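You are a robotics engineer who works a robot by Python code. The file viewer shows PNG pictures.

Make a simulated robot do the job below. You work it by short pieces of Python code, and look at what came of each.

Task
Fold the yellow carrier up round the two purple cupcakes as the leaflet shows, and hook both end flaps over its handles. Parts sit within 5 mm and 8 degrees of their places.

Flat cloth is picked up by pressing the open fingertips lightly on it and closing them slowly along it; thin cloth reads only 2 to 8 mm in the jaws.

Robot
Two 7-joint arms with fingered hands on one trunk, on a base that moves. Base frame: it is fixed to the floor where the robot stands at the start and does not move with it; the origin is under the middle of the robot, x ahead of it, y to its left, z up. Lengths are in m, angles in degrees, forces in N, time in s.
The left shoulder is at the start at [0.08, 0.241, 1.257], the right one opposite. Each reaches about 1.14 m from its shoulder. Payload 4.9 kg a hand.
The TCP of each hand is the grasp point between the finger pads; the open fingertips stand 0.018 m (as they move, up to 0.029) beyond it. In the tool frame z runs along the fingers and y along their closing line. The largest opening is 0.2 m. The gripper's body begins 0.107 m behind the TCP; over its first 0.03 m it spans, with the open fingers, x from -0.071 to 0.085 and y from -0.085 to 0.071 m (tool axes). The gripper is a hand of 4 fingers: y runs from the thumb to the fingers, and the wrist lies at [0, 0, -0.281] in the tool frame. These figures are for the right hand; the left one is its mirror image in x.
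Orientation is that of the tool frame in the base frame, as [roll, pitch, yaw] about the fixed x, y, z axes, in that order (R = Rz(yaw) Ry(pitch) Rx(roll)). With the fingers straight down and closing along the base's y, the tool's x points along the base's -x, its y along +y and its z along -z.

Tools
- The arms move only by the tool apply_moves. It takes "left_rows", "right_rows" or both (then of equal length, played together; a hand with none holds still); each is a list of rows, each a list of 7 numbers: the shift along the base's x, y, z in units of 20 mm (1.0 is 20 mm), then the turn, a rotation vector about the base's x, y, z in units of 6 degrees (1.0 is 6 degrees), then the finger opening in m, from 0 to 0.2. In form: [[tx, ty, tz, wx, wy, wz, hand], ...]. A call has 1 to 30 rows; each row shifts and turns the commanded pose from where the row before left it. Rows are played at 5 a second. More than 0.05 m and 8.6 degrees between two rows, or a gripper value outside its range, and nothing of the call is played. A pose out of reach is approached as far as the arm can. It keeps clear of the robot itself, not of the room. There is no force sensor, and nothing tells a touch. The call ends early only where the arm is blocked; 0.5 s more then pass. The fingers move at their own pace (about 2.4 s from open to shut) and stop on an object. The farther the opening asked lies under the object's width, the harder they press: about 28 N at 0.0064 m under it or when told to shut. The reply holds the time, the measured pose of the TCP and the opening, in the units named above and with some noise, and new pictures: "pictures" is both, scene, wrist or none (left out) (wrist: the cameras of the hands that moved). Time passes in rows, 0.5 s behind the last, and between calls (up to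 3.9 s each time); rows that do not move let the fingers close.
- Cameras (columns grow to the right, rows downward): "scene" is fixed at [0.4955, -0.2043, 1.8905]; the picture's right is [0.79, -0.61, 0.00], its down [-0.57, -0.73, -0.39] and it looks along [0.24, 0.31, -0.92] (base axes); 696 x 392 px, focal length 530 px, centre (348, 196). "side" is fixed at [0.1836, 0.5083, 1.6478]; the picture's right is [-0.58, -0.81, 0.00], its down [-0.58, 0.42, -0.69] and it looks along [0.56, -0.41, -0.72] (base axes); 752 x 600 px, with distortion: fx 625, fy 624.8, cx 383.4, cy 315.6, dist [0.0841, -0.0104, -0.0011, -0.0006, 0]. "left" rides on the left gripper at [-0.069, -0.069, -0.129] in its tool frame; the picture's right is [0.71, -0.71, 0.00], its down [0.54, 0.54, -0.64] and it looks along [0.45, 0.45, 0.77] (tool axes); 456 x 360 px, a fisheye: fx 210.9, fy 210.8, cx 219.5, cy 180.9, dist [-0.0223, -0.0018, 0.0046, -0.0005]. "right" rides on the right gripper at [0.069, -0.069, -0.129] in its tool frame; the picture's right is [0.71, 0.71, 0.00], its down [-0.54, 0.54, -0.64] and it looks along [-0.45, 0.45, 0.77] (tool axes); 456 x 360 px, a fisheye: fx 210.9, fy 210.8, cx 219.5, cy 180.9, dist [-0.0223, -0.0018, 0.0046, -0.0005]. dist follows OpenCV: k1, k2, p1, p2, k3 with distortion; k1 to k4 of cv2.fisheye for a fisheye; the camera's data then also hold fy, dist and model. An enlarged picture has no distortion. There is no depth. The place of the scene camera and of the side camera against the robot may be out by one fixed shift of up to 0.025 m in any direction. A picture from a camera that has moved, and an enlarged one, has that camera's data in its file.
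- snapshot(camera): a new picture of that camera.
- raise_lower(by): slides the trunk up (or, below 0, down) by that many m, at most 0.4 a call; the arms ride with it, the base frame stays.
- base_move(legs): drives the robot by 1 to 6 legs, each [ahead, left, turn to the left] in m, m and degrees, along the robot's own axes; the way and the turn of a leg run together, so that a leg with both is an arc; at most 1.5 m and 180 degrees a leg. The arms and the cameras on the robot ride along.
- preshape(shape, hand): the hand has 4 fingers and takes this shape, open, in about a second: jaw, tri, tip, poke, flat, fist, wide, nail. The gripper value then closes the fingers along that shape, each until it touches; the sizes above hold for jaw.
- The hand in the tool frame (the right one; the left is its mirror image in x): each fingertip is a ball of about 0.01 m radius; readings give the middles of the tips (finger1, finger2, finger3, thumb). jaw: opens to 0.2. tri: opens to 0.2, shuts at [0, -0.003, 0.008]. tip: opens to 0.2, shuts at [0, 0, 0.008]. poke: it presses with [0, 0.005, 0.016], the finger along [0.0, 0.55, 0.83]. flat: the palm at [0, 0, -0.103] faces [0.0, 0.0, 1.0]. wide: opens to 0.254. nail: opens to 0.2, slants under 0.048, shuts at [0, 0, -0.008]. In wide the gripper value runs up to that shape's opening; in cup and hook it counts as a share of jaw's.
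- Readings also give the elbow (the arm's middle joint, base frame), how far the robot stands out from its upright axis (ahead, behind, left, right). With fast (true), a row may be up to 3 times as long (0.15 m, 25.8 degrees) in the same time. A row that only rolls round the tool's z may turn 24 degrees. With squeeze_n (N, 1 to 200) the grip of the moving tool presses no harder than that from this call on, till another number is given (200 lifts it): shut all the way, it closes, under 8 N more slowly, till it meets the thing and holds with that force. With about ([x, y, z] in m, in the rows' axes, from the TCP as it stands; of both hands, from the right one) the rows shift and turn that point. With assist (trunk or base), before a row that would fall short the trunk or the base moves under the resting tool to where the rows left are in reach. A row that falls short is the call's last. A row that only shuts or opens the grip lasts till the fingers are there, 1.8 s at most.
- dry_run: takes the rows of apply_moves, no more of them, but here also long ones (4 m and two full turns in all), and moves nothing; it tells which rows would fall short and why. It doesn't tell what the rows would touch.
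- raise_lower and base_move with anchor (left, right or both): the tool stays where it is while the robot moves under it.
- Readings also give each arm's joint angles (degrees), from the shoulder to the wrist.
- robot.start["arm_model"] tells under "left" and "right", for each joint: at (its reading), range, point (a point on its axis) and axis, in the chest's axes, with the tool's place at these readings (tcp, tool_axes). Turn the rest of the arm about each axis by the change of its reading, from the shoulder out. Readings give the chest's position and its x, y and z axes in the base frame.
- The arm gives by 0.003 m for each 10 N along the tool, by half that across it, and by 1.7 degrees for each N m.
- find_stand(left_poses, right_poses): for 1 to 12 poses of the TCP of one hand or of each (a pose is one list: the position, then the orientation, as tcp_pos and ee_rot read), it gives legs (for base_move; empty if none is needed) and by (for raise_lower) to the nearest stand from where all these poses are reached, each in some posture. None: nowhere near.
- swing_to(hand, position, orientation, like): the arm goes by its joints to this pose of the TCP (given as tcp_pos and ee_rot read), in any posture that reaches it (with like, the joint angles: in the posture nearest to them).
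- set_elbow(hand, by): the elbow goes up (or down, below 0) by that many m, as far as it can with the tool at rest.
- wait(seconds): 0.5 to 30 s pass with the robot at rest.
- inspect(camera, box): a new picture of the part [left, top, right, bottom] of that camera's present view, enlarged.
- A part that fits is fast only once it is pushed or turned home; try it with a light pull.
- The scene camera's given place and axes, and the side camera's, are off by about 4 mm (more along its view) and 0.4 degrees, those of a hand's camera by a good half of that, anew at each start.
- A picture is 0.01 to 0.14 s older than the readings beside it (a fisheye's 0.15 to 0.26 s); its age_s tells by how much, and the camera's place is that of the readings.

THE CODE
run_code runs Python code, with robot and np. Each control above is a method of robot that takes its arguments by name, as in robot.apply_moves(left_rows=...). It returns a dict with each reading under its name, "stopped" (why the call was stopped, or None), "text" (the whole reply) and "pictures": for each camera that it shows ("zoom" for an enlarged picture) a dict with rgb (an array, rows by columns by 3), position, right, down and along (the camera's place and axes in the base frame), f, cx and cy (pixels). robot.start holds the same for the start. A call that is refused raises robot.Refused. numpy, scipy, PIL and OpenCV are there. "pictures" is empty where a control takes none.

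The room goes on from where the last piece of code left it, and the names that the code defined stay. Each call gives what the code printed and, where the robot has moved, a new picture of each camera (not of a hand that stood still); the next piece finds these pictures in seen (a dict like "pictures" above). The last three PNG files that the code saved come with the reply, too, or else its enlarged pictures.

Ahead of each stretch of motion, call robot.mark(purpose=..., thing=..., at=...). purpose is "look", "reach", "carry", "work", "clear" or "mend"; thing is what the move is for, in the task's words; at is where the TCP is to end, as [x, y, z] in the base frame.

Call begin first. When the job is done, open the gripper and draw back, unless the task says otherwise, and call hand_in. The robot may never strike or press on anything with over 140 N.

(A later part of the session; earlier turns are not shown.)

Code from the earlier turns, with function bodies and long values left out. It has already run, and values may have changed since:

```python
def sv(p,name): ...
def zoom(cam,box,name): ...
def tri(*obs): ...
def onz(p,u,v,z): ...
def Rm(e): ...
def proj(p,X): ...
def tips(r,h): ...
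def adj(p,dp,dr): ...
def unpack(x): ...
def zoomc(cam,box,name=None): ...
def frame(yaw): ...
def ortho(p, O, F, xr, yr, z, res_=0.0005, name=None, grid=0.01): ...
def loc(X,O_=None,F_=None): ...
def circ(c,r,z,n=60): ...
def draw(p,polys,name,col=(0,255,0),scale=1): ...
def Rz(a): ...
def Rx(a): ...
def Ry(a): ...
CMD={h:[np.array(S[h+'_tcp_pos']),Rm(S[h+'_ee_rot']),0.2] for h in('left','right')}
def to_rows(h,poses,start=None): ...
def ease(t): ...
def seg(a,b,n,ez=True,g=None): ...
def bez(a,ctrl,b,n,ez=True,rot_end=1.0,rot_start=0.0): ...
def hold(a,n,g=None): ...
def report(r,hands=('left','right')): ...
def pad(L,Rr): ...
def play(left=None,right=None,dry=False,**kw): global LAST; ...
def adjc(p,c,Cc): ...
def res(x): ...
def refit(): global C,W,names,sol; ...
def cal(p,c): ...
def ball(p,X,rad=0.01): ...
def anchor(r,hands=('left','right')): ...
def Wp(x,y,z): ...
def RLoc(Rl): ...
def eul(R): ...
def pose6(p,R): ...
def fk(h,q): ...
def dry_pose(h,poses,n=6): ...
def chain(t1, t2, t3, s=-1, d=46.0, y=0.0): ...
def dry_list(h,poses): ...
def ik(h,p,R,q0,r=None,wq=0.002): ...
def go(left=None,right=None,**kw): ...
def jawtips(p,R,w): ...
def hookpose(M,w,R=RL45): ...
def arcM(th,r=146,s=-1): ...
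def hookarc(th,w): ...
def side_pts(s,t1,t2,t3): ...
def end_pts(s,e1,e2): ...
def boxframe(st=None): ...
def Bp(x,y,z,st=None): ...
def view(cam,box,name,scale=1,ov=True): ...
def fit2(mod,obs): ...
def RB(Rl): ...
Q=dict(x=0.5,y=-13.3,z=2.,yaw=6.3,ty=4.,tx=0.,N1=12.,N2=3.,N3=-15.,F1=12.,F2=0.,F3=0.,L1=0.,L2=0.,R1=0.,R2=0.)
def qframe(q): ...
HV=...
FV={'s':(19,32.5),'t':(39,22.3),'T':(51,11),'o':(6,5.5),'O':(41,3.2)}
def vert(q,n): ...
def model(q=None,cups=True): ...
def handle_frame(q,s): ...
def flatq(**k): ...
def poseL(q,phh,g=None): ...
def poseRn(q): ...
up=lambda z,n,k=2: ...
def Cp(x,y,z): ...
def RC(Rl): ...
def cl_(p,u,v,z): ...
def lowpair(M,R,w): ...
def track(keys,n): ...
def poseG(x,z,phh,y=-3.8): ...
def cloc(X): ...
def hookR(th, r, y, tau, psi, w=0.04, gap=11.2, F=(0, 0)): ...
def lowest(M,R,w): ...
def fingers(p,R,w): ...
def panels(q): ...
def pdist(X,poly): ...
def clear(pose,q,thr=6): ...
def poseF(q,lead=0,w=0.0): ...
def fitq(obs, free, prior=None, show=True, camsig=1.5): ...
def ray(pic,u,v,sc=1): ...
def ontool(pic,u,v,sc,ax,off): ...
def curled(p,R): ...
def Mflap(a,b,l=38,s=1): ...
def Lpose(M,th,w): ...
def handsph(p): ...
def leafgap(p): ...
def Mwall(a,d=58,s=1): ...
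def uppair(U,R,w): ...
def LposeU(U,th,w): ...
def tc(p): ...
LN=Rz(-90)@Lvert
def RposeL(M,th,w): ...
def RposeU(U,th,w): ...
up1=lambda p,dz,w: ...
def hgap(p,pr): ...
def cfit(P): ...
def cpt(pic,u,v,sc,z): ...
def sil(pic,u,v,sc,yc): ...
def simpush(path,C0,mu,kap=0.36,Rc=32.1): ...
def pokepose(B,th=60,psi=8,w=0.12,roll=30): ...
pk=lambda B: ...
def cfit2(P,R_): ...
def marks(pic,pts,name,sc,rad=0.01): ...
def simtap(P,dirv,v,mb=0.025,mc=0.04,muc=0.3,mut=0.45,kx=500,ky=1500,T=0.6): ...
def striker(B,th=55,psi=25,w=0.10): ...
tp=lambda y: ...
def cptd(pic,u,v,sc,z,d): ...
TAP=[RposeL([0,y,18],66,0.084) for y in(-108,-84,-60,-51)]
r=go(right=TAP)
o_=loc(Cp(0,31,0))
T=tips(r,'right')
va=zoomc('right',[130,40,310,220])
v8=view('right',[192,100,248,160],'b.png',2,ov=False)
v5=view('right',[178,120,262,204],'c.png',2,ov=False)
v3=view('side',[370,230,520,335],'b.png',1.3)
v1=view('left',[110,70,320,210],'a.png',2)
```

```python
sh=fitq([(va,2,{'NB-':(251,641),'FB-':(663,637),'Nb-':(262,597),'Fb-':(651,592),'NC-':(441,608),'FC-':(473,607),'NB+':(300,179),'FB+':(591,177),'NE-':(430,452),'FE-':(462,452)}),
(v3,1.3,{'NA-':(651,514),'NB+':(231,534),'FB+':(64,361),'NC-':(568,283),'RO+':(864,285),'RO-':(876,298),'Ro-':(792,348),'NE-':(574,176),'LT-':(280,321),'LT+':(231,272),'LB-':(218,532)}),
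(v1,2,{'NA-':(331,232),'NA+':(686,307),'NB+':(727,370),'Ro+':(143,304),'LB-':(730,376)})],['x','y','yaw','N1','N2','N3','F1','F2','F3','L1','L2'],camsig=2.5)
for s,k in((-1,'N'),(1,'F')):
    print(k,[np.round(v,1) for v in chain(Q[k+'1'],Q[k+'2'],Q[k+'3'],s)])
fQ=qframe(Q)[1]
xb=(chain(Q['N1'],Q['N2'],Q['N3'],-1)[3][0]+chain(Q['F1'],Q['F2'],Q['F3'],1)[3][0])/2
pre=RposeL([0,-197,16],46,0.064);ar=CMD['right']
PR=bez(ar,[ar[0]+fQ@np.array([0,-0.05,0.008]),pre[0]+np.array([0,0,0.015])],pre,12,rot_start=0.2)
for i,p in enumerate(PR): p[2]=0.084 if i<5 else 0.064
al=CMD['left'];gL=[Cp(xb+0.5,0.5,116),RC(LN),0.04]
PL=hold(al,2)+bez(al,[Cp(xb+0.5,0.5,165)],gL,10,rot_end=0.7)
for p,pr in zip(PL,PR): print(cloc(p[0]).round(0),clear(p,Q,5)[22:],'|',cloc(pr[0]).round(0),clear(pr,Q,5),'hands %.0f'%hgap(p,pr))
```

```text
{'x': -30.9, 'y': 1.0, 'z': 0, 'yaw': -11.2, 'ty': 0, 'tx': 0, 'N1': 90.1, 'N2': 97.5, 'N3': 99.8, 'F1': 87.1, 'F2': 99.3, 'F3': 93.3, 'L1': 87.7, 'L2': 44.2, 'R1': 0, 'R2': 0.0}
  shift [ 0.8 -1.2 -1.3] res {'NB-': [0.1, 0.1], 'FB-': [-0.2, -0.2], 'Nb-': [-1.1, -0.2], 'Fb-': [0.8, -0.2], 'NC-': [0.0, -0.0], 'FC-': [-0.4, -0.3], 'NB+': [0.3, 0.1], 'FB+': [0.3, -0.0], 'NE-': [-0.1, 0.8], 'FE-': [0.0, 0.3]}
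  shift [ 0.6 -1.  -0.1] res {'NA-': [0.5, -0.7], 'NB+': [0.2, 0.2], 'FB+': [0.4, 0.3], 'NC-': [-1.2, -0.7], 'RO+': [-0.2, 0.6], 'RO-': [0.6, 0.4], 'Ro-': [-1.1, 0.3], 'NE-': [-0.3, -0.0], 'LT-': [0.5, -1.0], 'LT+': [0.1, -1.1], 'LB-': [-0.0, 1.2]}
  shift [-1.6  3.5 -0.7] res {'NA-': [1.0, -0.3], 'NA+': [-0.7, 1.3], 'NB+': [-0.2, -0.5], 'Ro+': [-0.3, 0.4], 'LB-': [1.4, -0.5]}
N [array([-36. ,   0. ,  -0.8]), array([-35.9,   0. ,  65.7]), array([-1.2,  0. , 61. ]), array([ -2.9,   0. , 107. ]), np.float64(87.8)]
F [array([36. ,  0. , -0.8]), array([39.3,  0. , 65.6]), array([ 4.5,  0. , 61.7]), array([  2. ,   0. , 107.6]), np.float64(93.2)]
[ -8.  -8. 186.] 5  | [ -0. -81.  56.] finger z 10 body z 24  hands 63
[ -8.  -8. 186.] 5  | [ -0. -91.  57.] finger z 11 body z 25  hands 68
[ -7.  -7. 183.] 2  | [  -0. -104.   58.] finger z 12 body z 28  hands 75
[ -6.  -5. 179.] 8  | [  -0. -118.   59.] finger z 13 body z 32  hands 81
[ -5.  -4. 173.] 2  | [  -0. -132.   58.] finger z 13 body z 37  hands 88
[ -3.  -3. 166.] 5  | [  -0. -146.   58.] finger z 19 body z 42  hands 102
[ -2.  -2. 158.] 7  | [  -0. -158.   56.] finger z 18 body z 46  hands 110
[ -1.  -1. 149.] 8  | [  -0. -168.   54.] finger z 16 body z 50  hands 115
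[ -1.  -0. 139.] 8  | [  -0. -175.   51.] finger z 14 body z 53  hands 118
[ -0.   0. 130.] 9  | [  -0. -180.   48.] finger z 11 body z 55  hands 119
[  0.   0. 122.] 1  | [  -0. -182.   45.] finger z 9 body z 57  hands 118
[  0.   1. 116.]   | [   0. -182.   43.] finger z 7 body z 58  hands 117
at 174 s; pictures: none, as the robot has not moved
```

```python
gL=[Cp(xb+1.2,-1.2,116),RC(LN),0.04]
PL=hold(al,2)+bez(al,[Cp(xb+1.2,-1.2,165)],gL,10,rot_end=0.7)
robot.mark(purpose='reach',thing='handles of the carrier (left hand), right end wall (right hand)',at=[float(v) for v in gL[0]])
r=go(left=PL,right=PR)
T=tips(r,'left');print([cloc(t).round(1) for t in T],r['right_elbow'])
va=zoomc('left',[120,80,320,230]);marks(va,T,'a.png',2);v3=zoomc('side',[370,215,520,335]);marks(v3,T,'b.png',1.3);v2=zoomc('right',[150,0,290,200]);marks(v2,T,'c.png',2)
```

```text
t 176.4 stopped None
left [ 0.7681 -0.0236  0.9748] [179.9, 0.1, 42.3] err mm [ 0.4 -1.  -2.3] deg [-0.1  0.   0.3] w 0.0397 jaw
   tips [[-0.0306, 0.0005, 0.0085], [-0.0008, 0.0297, 0.0084], [0.0292, 0.0004, 0.0082], [-0.0002, -0.0287, 0.0079]] q [22.6, 84.3, -84.5, 102.6, 85.4, -96.3, 31.5]
right [ 0.7565 -0.2027  0.9047] [-143.5, -30.5, 31.5] err mm [-0.9  0.6  0.7] deg [ 0.2  0.2 -0.1] w 0.0632 jaw
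   tips [[0.0412, 0.0003, 0.0089], [-0.0002, 0.0415, 0.0081], [-0.0402, -0.0005, 0.0086], [-0.0005, -0.0422, 0.0083]] q [72.0, 64.8, -90.2, 109.0, 102.8, -69.4, 79.2]
[array([-19.9, -24.3, 105.3]), array([ 21.8, -23.6, 105.4]), array([ 22.1,  18.3, 105.5]), array([-19.3,  17.9, 105.8])] [0.3852, -0.6118, 1.0617]
at 176 s; pictures: scene, right, left, side, a.png, b.png, c.png
```

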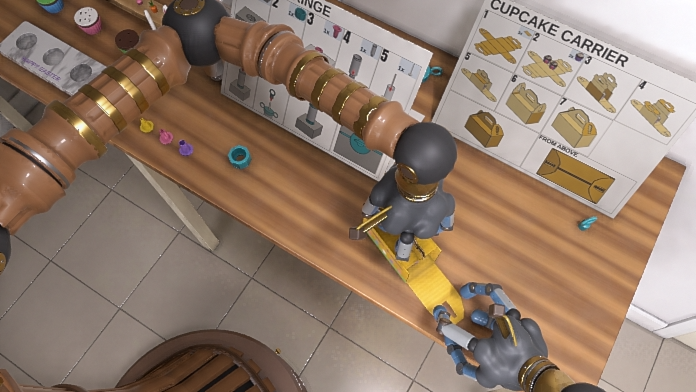

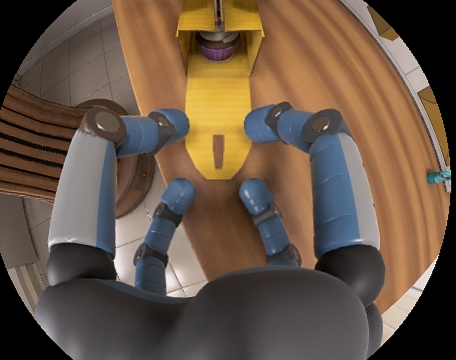

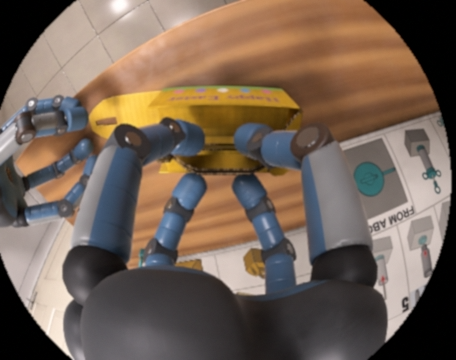

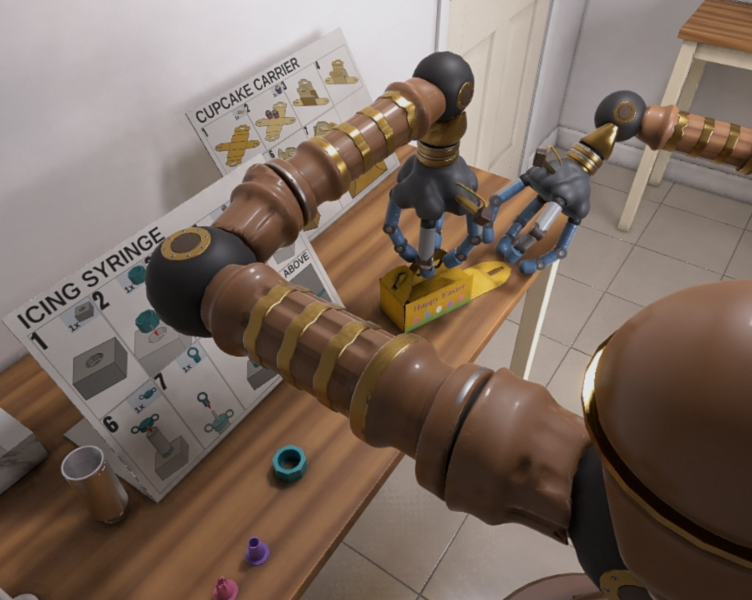

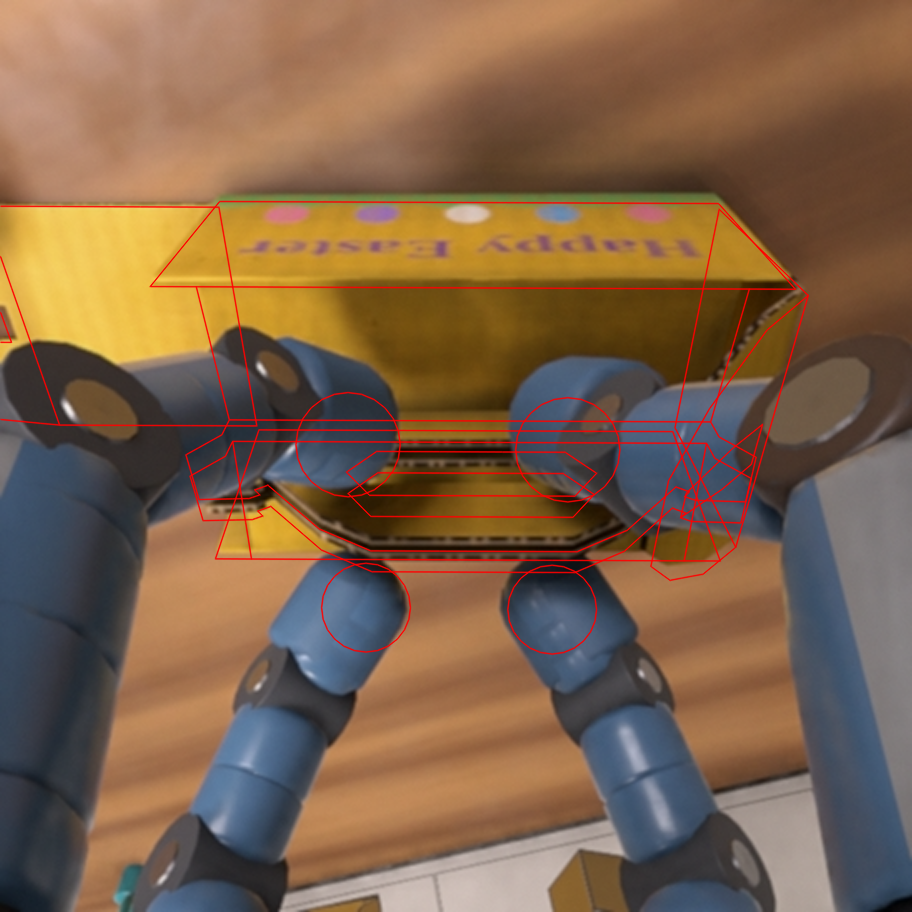

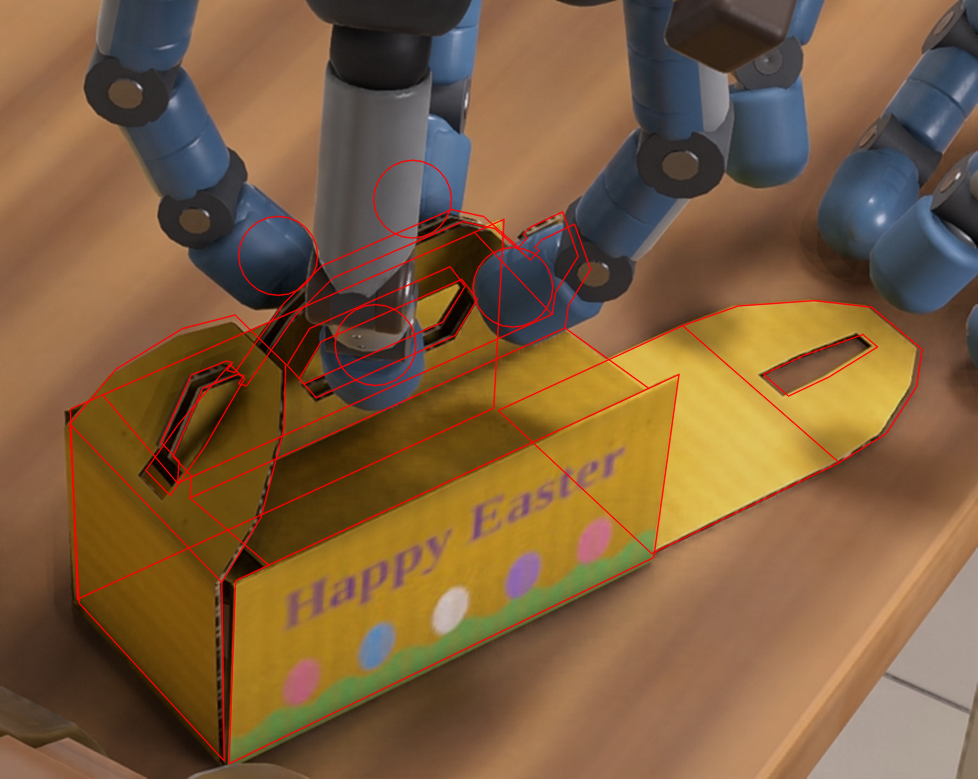

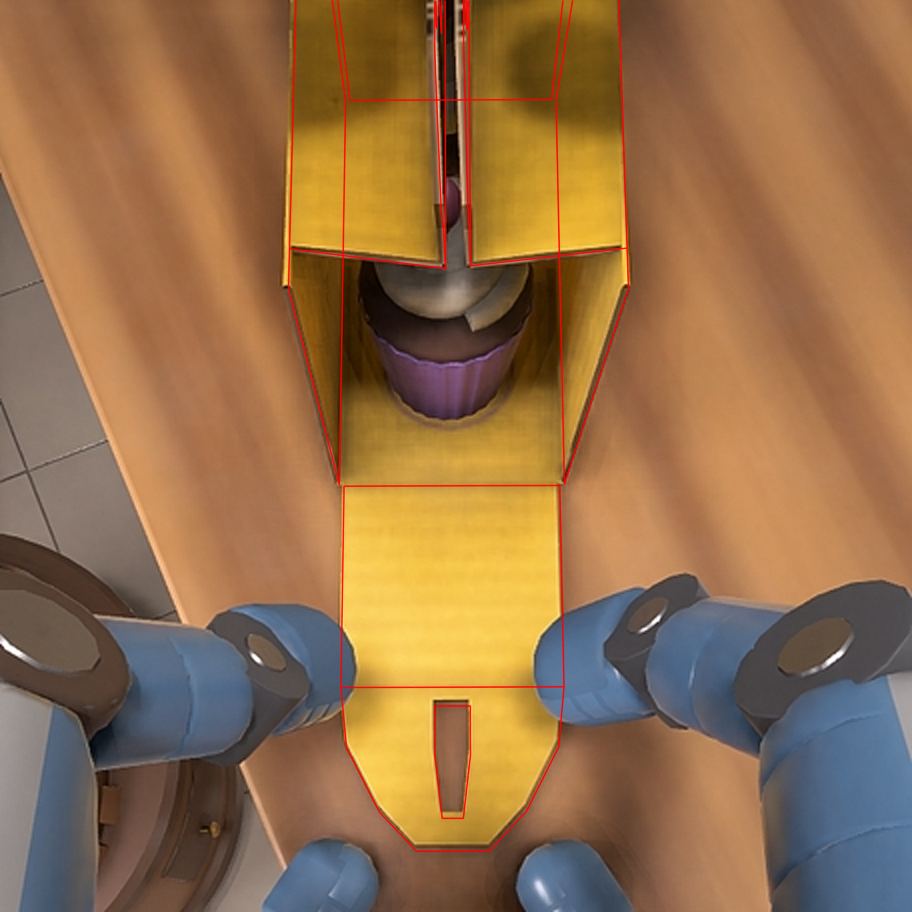

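```python
al=CMD['left'];gL=[al[0]+fQ@np.array([-0.003,0.002,0.002]),al[1],0.0]
PL=seg(al,gL,2);PL[0][2]=0.04;PL[1][2]=0.03
PL+=[[gL[0],gL[1],0.0]]*7
pre=RposeL([0,-200,13.8],50,0.064);PR=seg(CMD['right'],pre,5)
robot.mark(purpose='reach',thing='handles of the carrier',at=[float(v) for v in gL[0]])
r=go(left=PL,right=PR,squeeze_n=12)
T=tips(r,'left');print([cloc(t).round(1) for t in T],[cloc(t).round(1) for t in tips(r,'right')])
va=zoomc('left',[120,80,320,230]);marks(va,T,'a.png',2);v3=zoomc('side',[370,215,520,335]);marks(v3,T,'b.png',1.3);v2=zoomc('right',[165,0,275,110]);marks(v2,T,'c.png',2)
```

```text
t 178.7 stopped None
left [ 0.7651 -0.0216  0.9751] [179.9, 0.0, 42.3] err mm [ 0.3 -1.1 -4. ] deg [-0.1 -0.1  0.3] w 0.0078 jaw
   tips [[-0.0113, -0.0014, 0.007], [0.0008, 0.0124, 0.007], [0.0127, 0.0011, 0.0083], [0.0005, -0.0124, 0.0074]] q [22.9, 84.4, -84.4, 103.2, 85.5, -96.5, 31.8]
right [ 0.7569 -0.2078  0.906 ] [-139.5, -32.8, 29.4] err mm [-0.3  0.4  3.2] deg [ 0.3  0.2 -0.1] w 0.0632 jaw
   tips [[0.0412, 0.0003, 0.0089], [-0.0002, 0.0415, 0.0081], [-0.0402, -0.0005, 0.0086], [-0.0005, -0.0422, 0.0083]] q [73.4, 62.3, -89.6, 107.5, 105.3, -69.9, 75.5]
[array([-10.8,  -7.3, 107. ]), array([  7.5,  -8.5, 107.1]), array([  7.9,   8. , 105.7]), array([-10.3,   8.8, 106.6])] [array([  29.2, -161.4,   61.4]), array([  28.8, -199.3,   17. ]), array([ -29.2, -197.9,   17.9]), array([ -30.4, -161.4,   62.4])]
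at 179 s; pictures: scene, right, left, side, a.png, b.png, c.png
```

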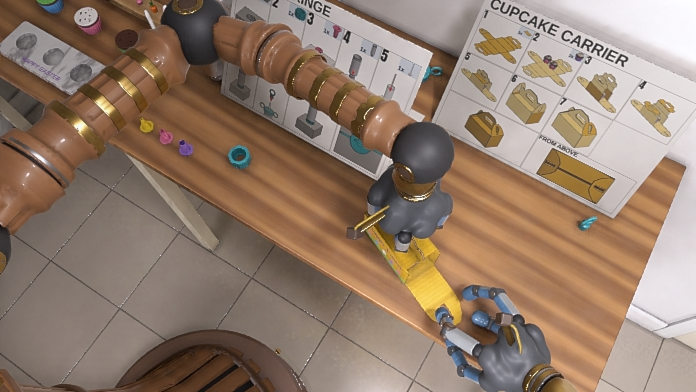

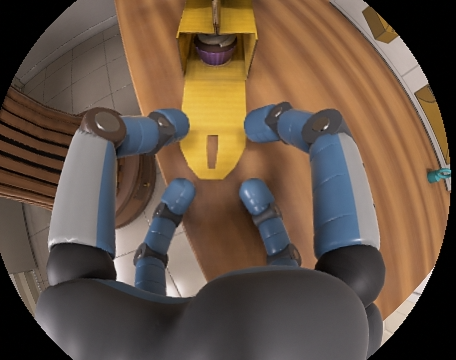

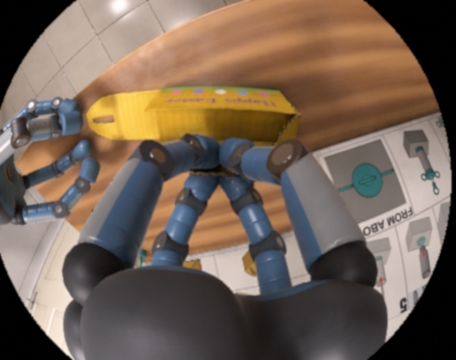

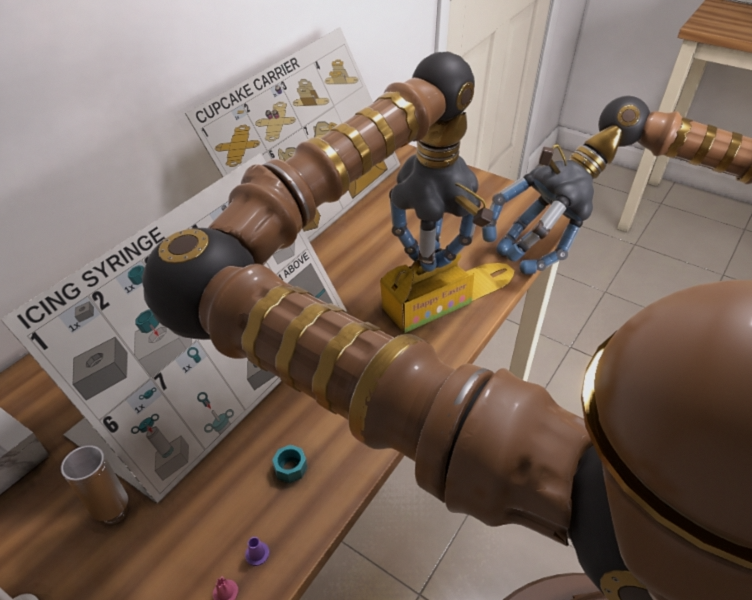

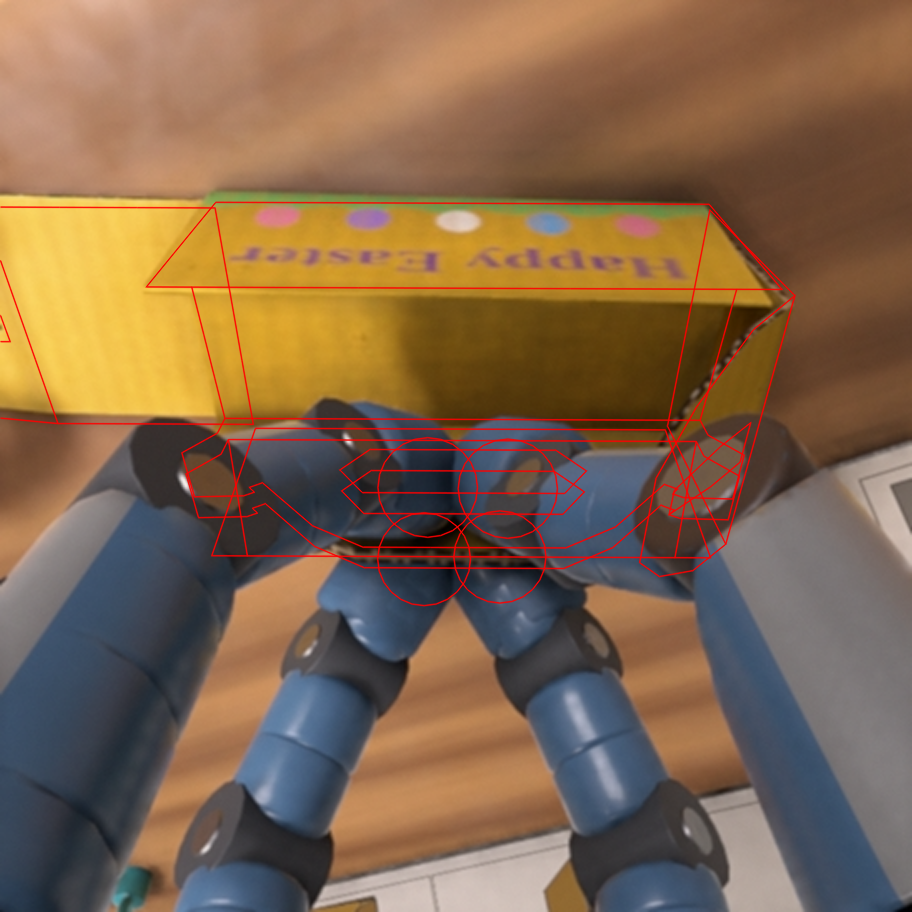

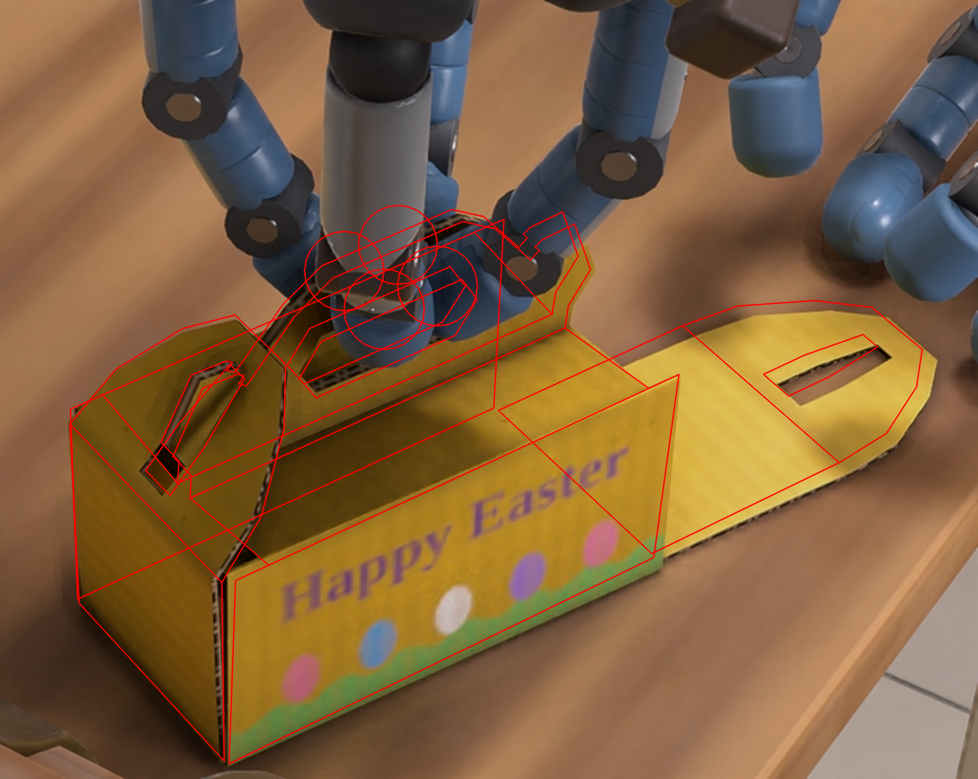

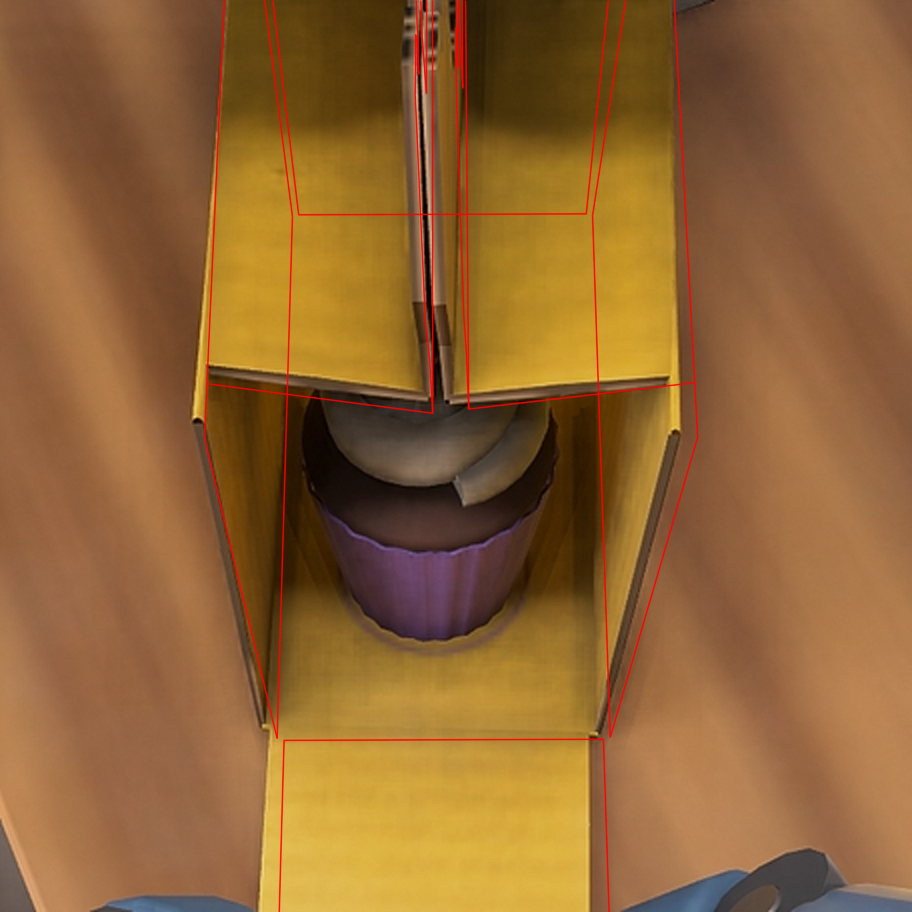

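```python
print(HV,FV)
s_side=robot.snapshot(camera='side')['pictures']['side']
from PIL import Image
Image.fromarray(s_side['rgb']).save('side_now.png')
s_r=robot.snapshot(camera='right')['pictures']['right']
Image.fromarray(s_r['rgb']).resize((912,720)).save('right_now.png')
s_l=robot.snapshot(camera='left')['pictures']['left']
Image.fromarray(s_l['rgb']).resize((912,720)).save('left_now.png')
```

```text
{'C': (0, 60), 'k': (8, 60), 'e': (18, 66), 'E': (37.5, 58), 'r': (37, 47.5), 'n': (31.5, 44.5), 's': (48.5, 31), 'T': (56, 20), 'h': (16, 22), 'm': (25.7, 28), 'H': (35.5, 22)} {'s': (19, 32.5), 't': (39, 22.3), 'T': (51, 11), 'o': (6, 5.5), 'O': (41, 3.2)}
at 179 s; pictures: side_now.png, right_now.png, left_now.png
```

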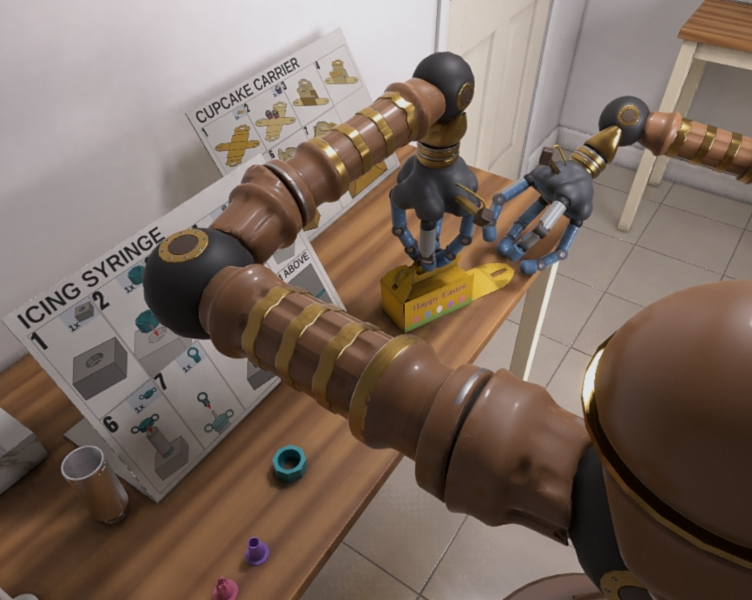

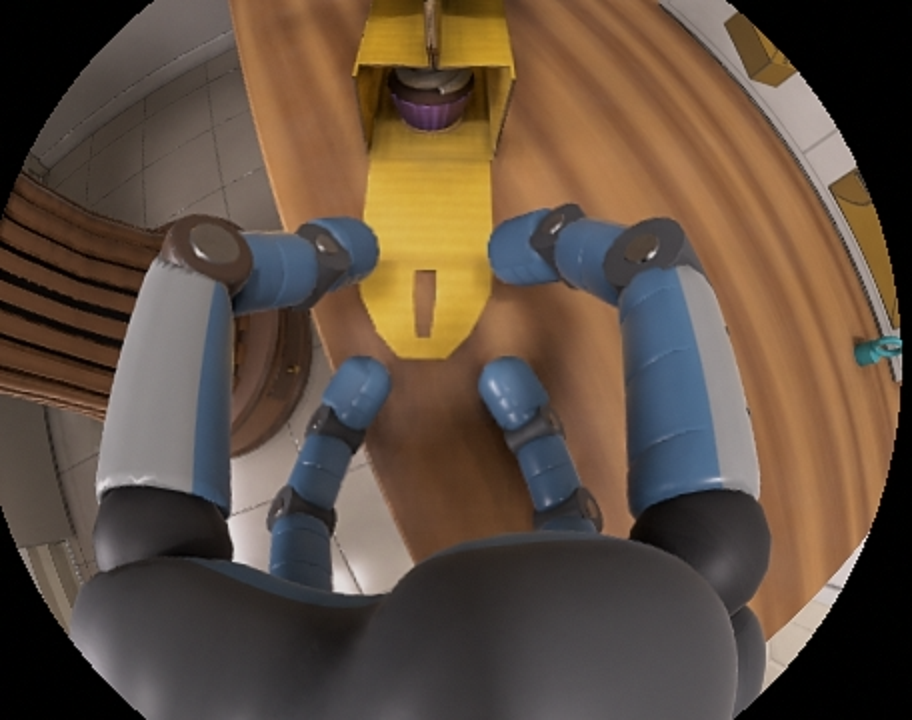

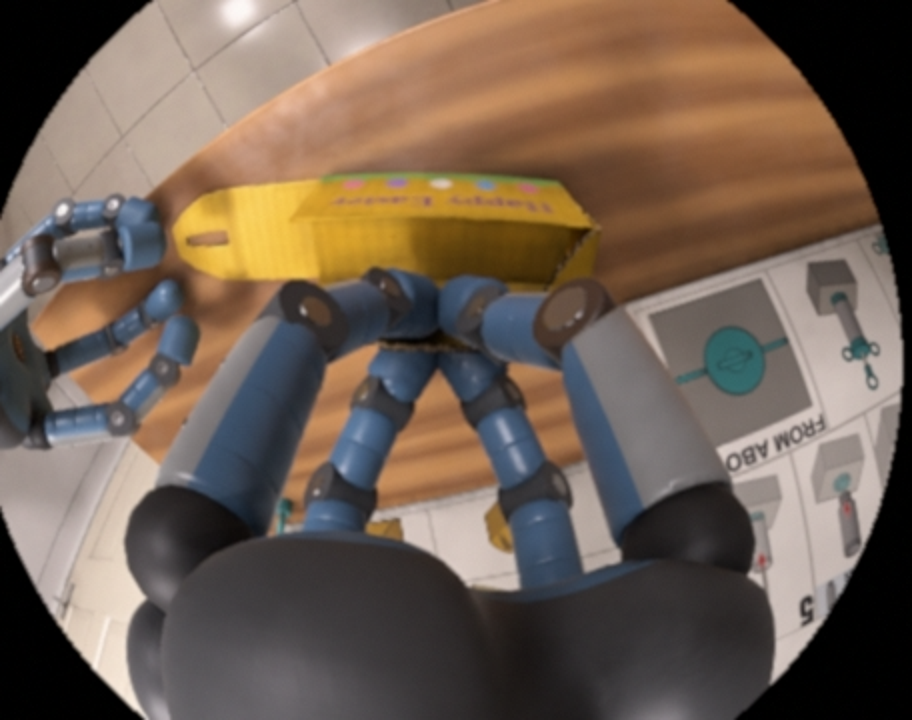

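```python
Qprev=dict(Q)
obs=[(va,2,{'NA-':(216,191),'NA+':(709,203),'NB-':(147,288),'NB+':(771,305)}),
(v3,1.3,{'NA-':(661,571),'NB-':(681,374),'NA+':(229,762),'NB+':(229,571),'RO+':(878,346),'RO-':(892,358),'Ro-':(800,406)}),
(v2,2,{'NA-':(264,726),'FA-':(596,736),'NB-':(198,421),'FB-':(675,433),'NC-':(428,401),'FC-':(450,403)})]
sh=fitq(obs,['x','y','yaw','N1','N2','F1','F2','R1'])
print(cloc(CMD['left'][0]),cloc(CMD['right'][0]))
for t in jawtips(*CMD['right']): print(cloc(t))
z1=view('right',(150,0,290,190),'a.png',2)
```

```text
{'x': -32.3, 'y': 0.9, 'z': 0, 'yaw': -12.6, 'ty': 0, 'tx': 0, 'N1': 92.5, 'N2': 94.7, 'N3': 99.8, 'F1': 87.2, 'F2': 100.4, 'F3': 93.3, 'L1': 87.7, 'L2': 44.2, 'R1': -0.4, 'R2': 0.0}
  shift [-0.5  0.3  0.6] res {'NA-': [-0.4, 0.1], 'NA+': [-0.4, 1.0], 'NB-': [0.1, -0.5], 'NB+': [1.4, -0.3]}
  shift [ 0.3  0.6 -0. ] res {'NA-': [-0.1, -2.0], 'NB-': [-0.3, 0.1], 'NA+': [-0.1, 0.1], 'NB+': [-0.1, 0.4], 'RO+': [-0.0, -0.0], 'RO-': [0.1, 0.1], 'Ro-': [0.4, -0.1]}
  shift [ 0.2 -1.  -1. ] res {'NA-': [-0.8, 0.4], 'FA-': [-0.3, -0.5], 'NB-': [0.3, 0.5], 'FB-': [0.3, -0.3], 'NC-': [0.5, 0.0], 'FC-': [-0.3, 0.0]}
[ -0.9817   1.1332 118.    ] [   5.8343 -186.5952   41.6927]
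[  34.9119 -160.6636   59.3007]
[  35.8386 -198.8319   13.8   ]
[ -23.5408 -200.2737   13.8   ]
[ -24.4675 -162.1053   59.3007]
at 179 s; pictures: a.png
```

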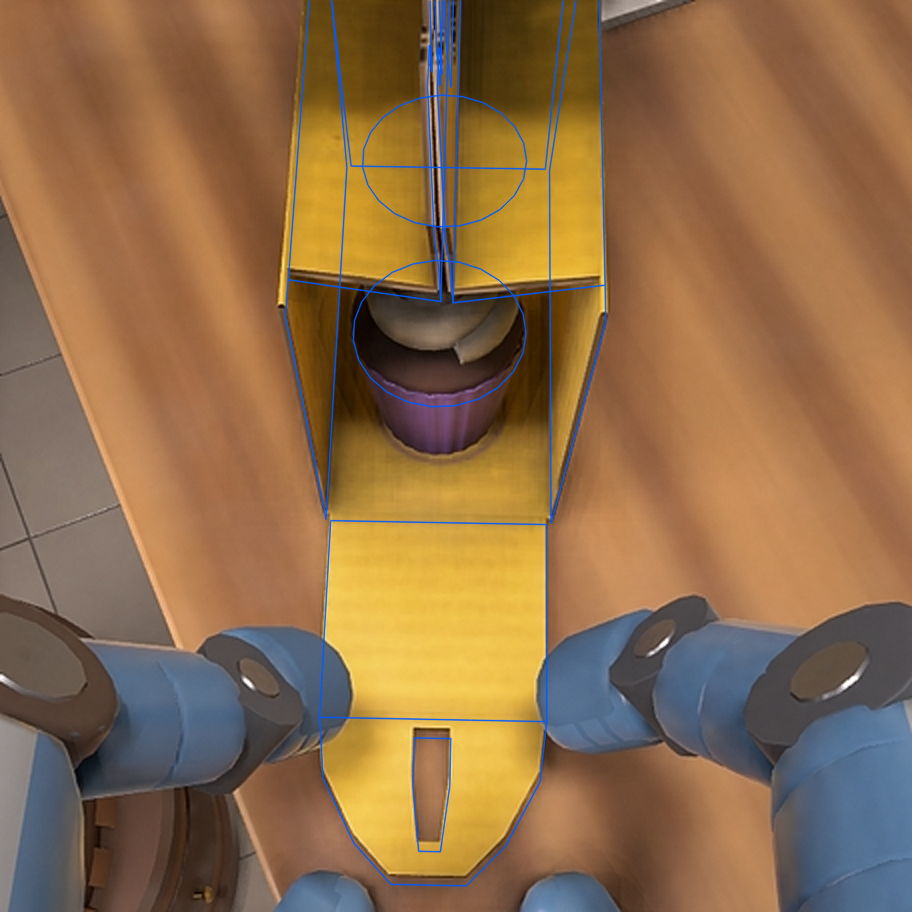

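```python
HL0=list(CMD['left'])
up=[CMD['left'][0]+RC(np.eye(3))@np.array([0.006,0,0.033]),CMD['left'][1],0.0]
robot.mark(purpose='work',thing='yellow carrier (lift it to get under the right end flap)',at=[float(v) for v in up[0]])
rows=bez(CMD['left'],[CMD['left'][0]+np.array([0,0,0.015])],up,9)
r=go(left=rows)
Q['x']+=6*np.cos(np.radians(Q['yaw']));Q['y']+=6*np.sin(np.radians(Q['yaw']));Q['z']=28
v2=view('right',(150,0,290,190),'a.png',1)
v3=view('side',(360,230,540,350),'b.png',1)
va=view('left',(80,60,330,200),'c.png',1)
for v in (v2,v3,va): print(v['rgb'].shape)
```

```text
t 180.9 stopped None
left [ 0.7722 -0.0224  1.0099] [179.9, 0.0, 42.3] err mm [ 1.5 -1.5 -2.2] deg [-0.1 -0.1  0.3] w 0.0074 jaw
   tips [[-0.0113, -0.0014, 0.007], [0.0008, 0.0124, 0.007], [0.0127, 0.0011, 0.0083], [0.0002, -0.0126, 0.0079]] q [22.5, 87.1, -82.2, 102.0, 88.5, -98.0, 31.3]
(456, 456, 3)
(599, 752, 3)
(456, 456, 3)
at 181 s; pictures: scene, left, side, a.png, b.png, c.png
```

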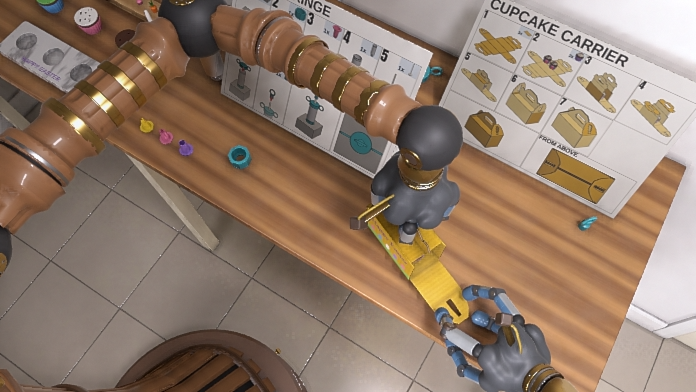

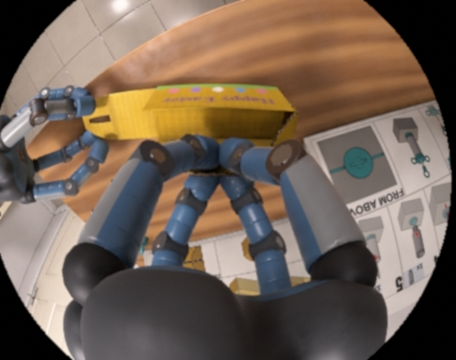

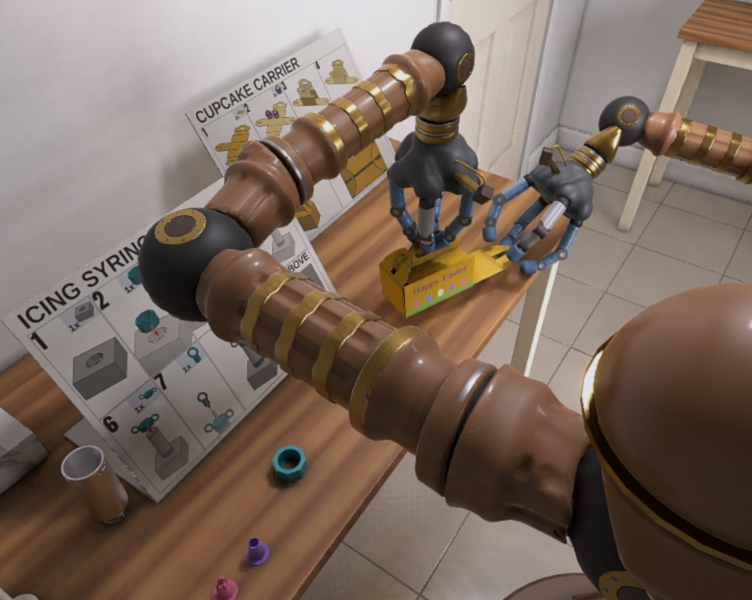

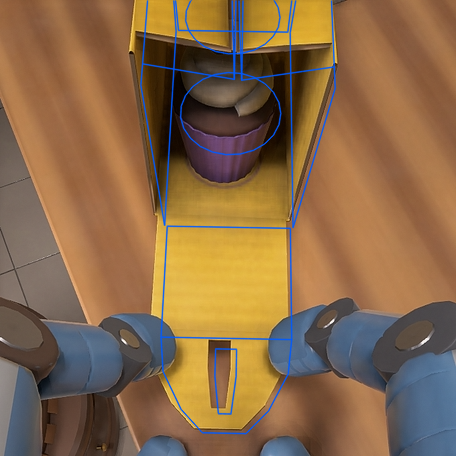

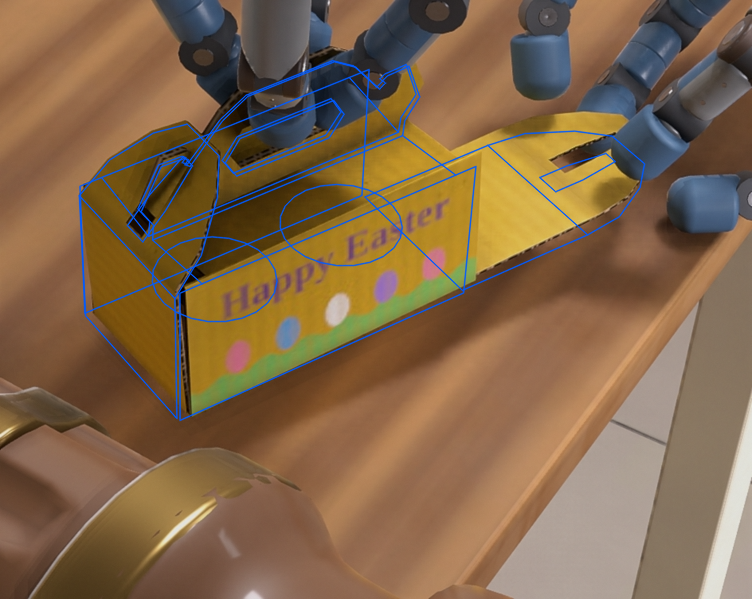

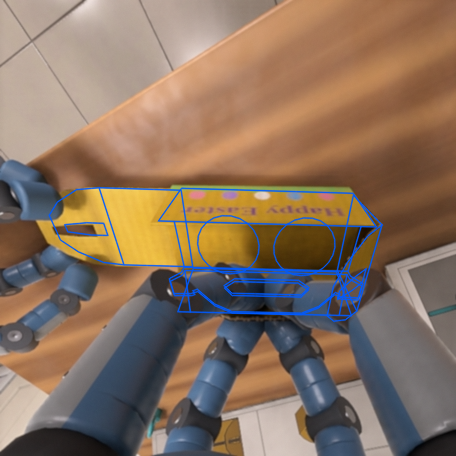

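```python
v2=view('right',(150,0,290,190),'a.png',2,ov=False)
v3=view('side',(360,230,540,350),'b.png',1.3,ov=False)
va=view('left',(80,60,330,200),'c.png',2,ov=False)
```

```text
at 181 s; pictures: a.png, b.png, c.png
```

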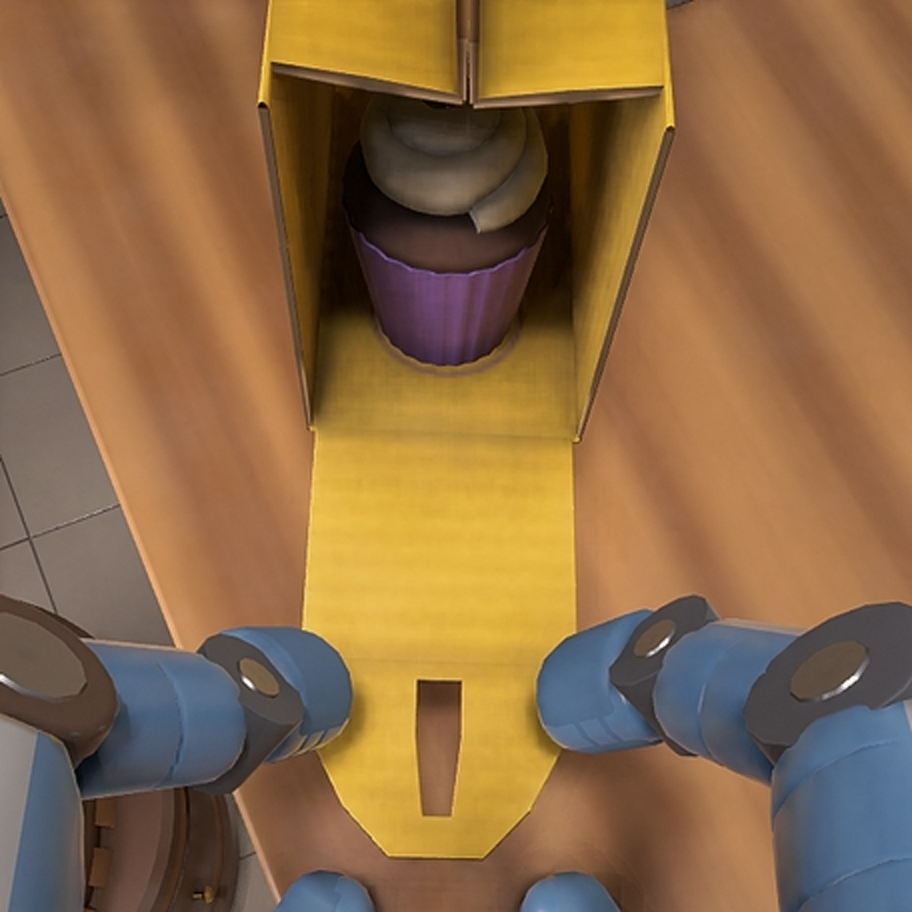

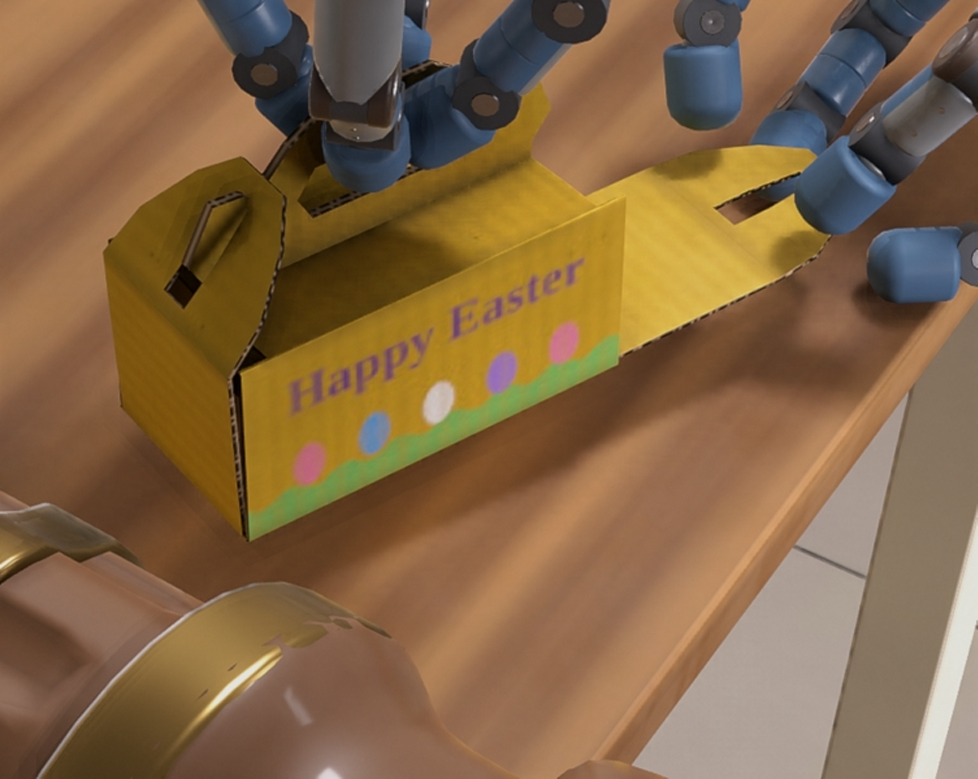

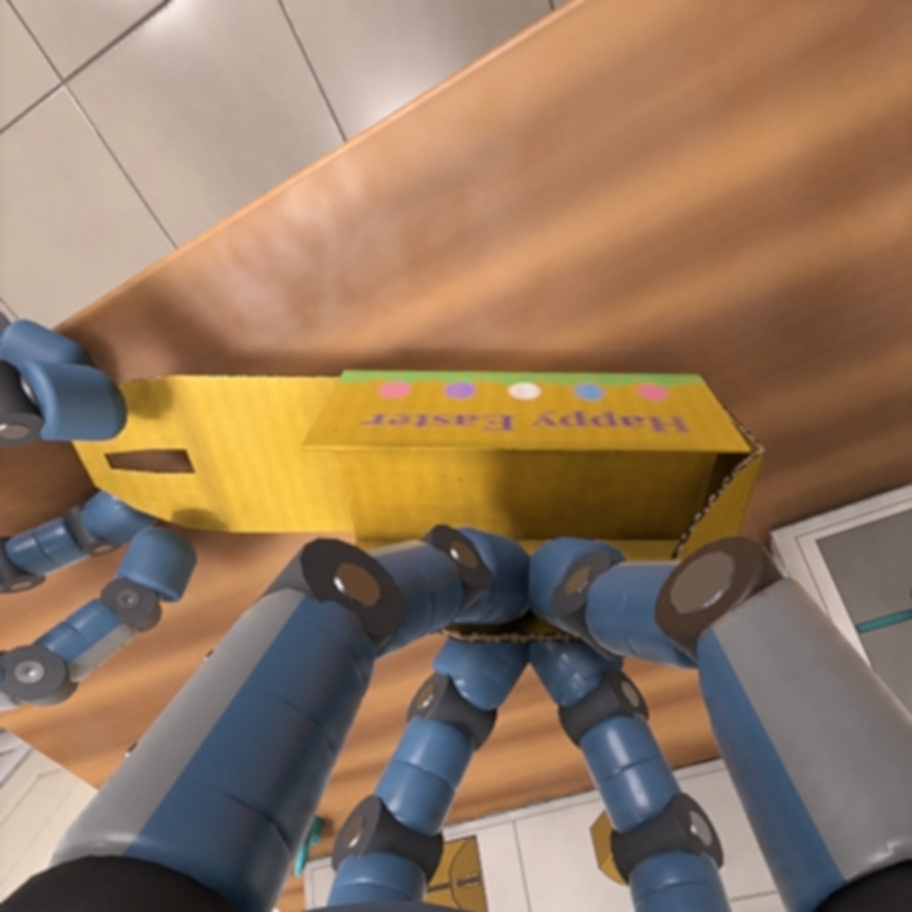

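```python
Qflat=dict(Q);Qflat['z']=0
obs=[(va,2,{'NA-':(343,371),'NA+':(698,375),'NB-':(304,445),'NB+':(752,451),'RO-':(106,455),'RO+':(110,467),'Ro-':(186,450),'Ro+':(195,472)}),
(v3,1.3,{'NA-':(618,364),'NB-':(625,198),'NA+':(250,541),'NB+':(242,372),'Ro-':(737,224),'Ro+':(716,207)}),
(v2,2,{'NA-':(312,429),'FA-':(577,440),'NB-':(263,104),'FB-':(671,128),'NC-':(460,97),'FC-':(478,100),'RT-':(388,857),'RT+':(484,859),'Ro-':(417,680),'Ro+':(462,681)})]
sh=fitq(obs,['x','y','z','yaw','tx','ty','N1','N2','F1','F2','R1','R2'])
for n in ['RA-','RA+','RB-','RB+','RT-','RT+','NC-','FC-','NA+','FA+']: print(n,cloc(vert(Q,n)).round(1))
print(cloc(CMD['left'][0]),cloc(CMD['right'][0]))
for t in jawtips(*CMD['right']): print(cloc(t))
```

```text
{'x': -30.5, 'y': -2.3, 'z': 32.5, 'yaw': -12.2, 'ty': 2.1, 'tx': -1.9, 'N1': 92.2, 'N2': 92.8, 'N3': 99.8, 'F1': 87.5, 'F2': 97.9, 'F3': 93.3, 'L1': 87.7, 'L2': 44.2, 'R1': 1.0, 'R2': -1.1}
  shift [0.  0.9 0.8] res {'NA-': [1.6, 0.4], 'NA+': [0.7, 0.5], 'NB-': [-0.3, 0.3], 'NB+': [-0.4, -0.7], 'RO-': [-1.4, -1.1], 'RO+': [0.3, 0.3], 'Ro-': [-0.2, -0.9], 'Ro+': [0.2, 0.6]}
  shift [-0.2  0.3  0.1] res {'NA-': [0.1, -0.3], 'NB-': [0.1, -0.6], 'NA+': [0.1, 0.2], 'NB+': [-0.4, 0.7], 'Ro-': [0.1, 0.1], 'Ro+': [-0.0, -0.0]}
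  shift [ 0.1 -1.6 -0.9] res {'NA-': [-0.7, -0.5], 'FA-': [0.0, -0.4], 'NB-': [-0.4, 0.4], 'FB-': [0.5, 0.3], 'NC-': [0.4, 0.0], 'FC-': [-0.6, 0.0], 'RT-': [0.4, 0.1], 'RT+': [0.0, 0.1], 'Ro-': [0.2, -0.1], 'Ro+': [0.1, 0.0]}
RA- [-34.4 -70.5  35.3]
RA+ [ 34.5 -70.5  32.7]
RB- [ -34.3 -136.9   38.6]
RB+ [  34.7 -136.9   36. ]
RT- [ -10.8 -187.9   39.2]
RT+ [  11.2 -187.9   38.4]
NC- [  3.8 -57.9  96.9]
FC- [  6.5 -58.   96.5]
NA+ [-36.1  69.9  30.8]
FA+ [35.9 69.9 28.1]
[  2.67     3.8379 151.    ] [   2.1531 -183.8916   41.6927]
[  31.4141 -158.1671   59.3007]
[  32.0698 -196.3411   13.8   ]
[ -27.3184 -197.3612   13.8   ]
[ -27.9741 -159.1872   59.3007]
at 181 s; pictures: none, as the robot has not moved
```

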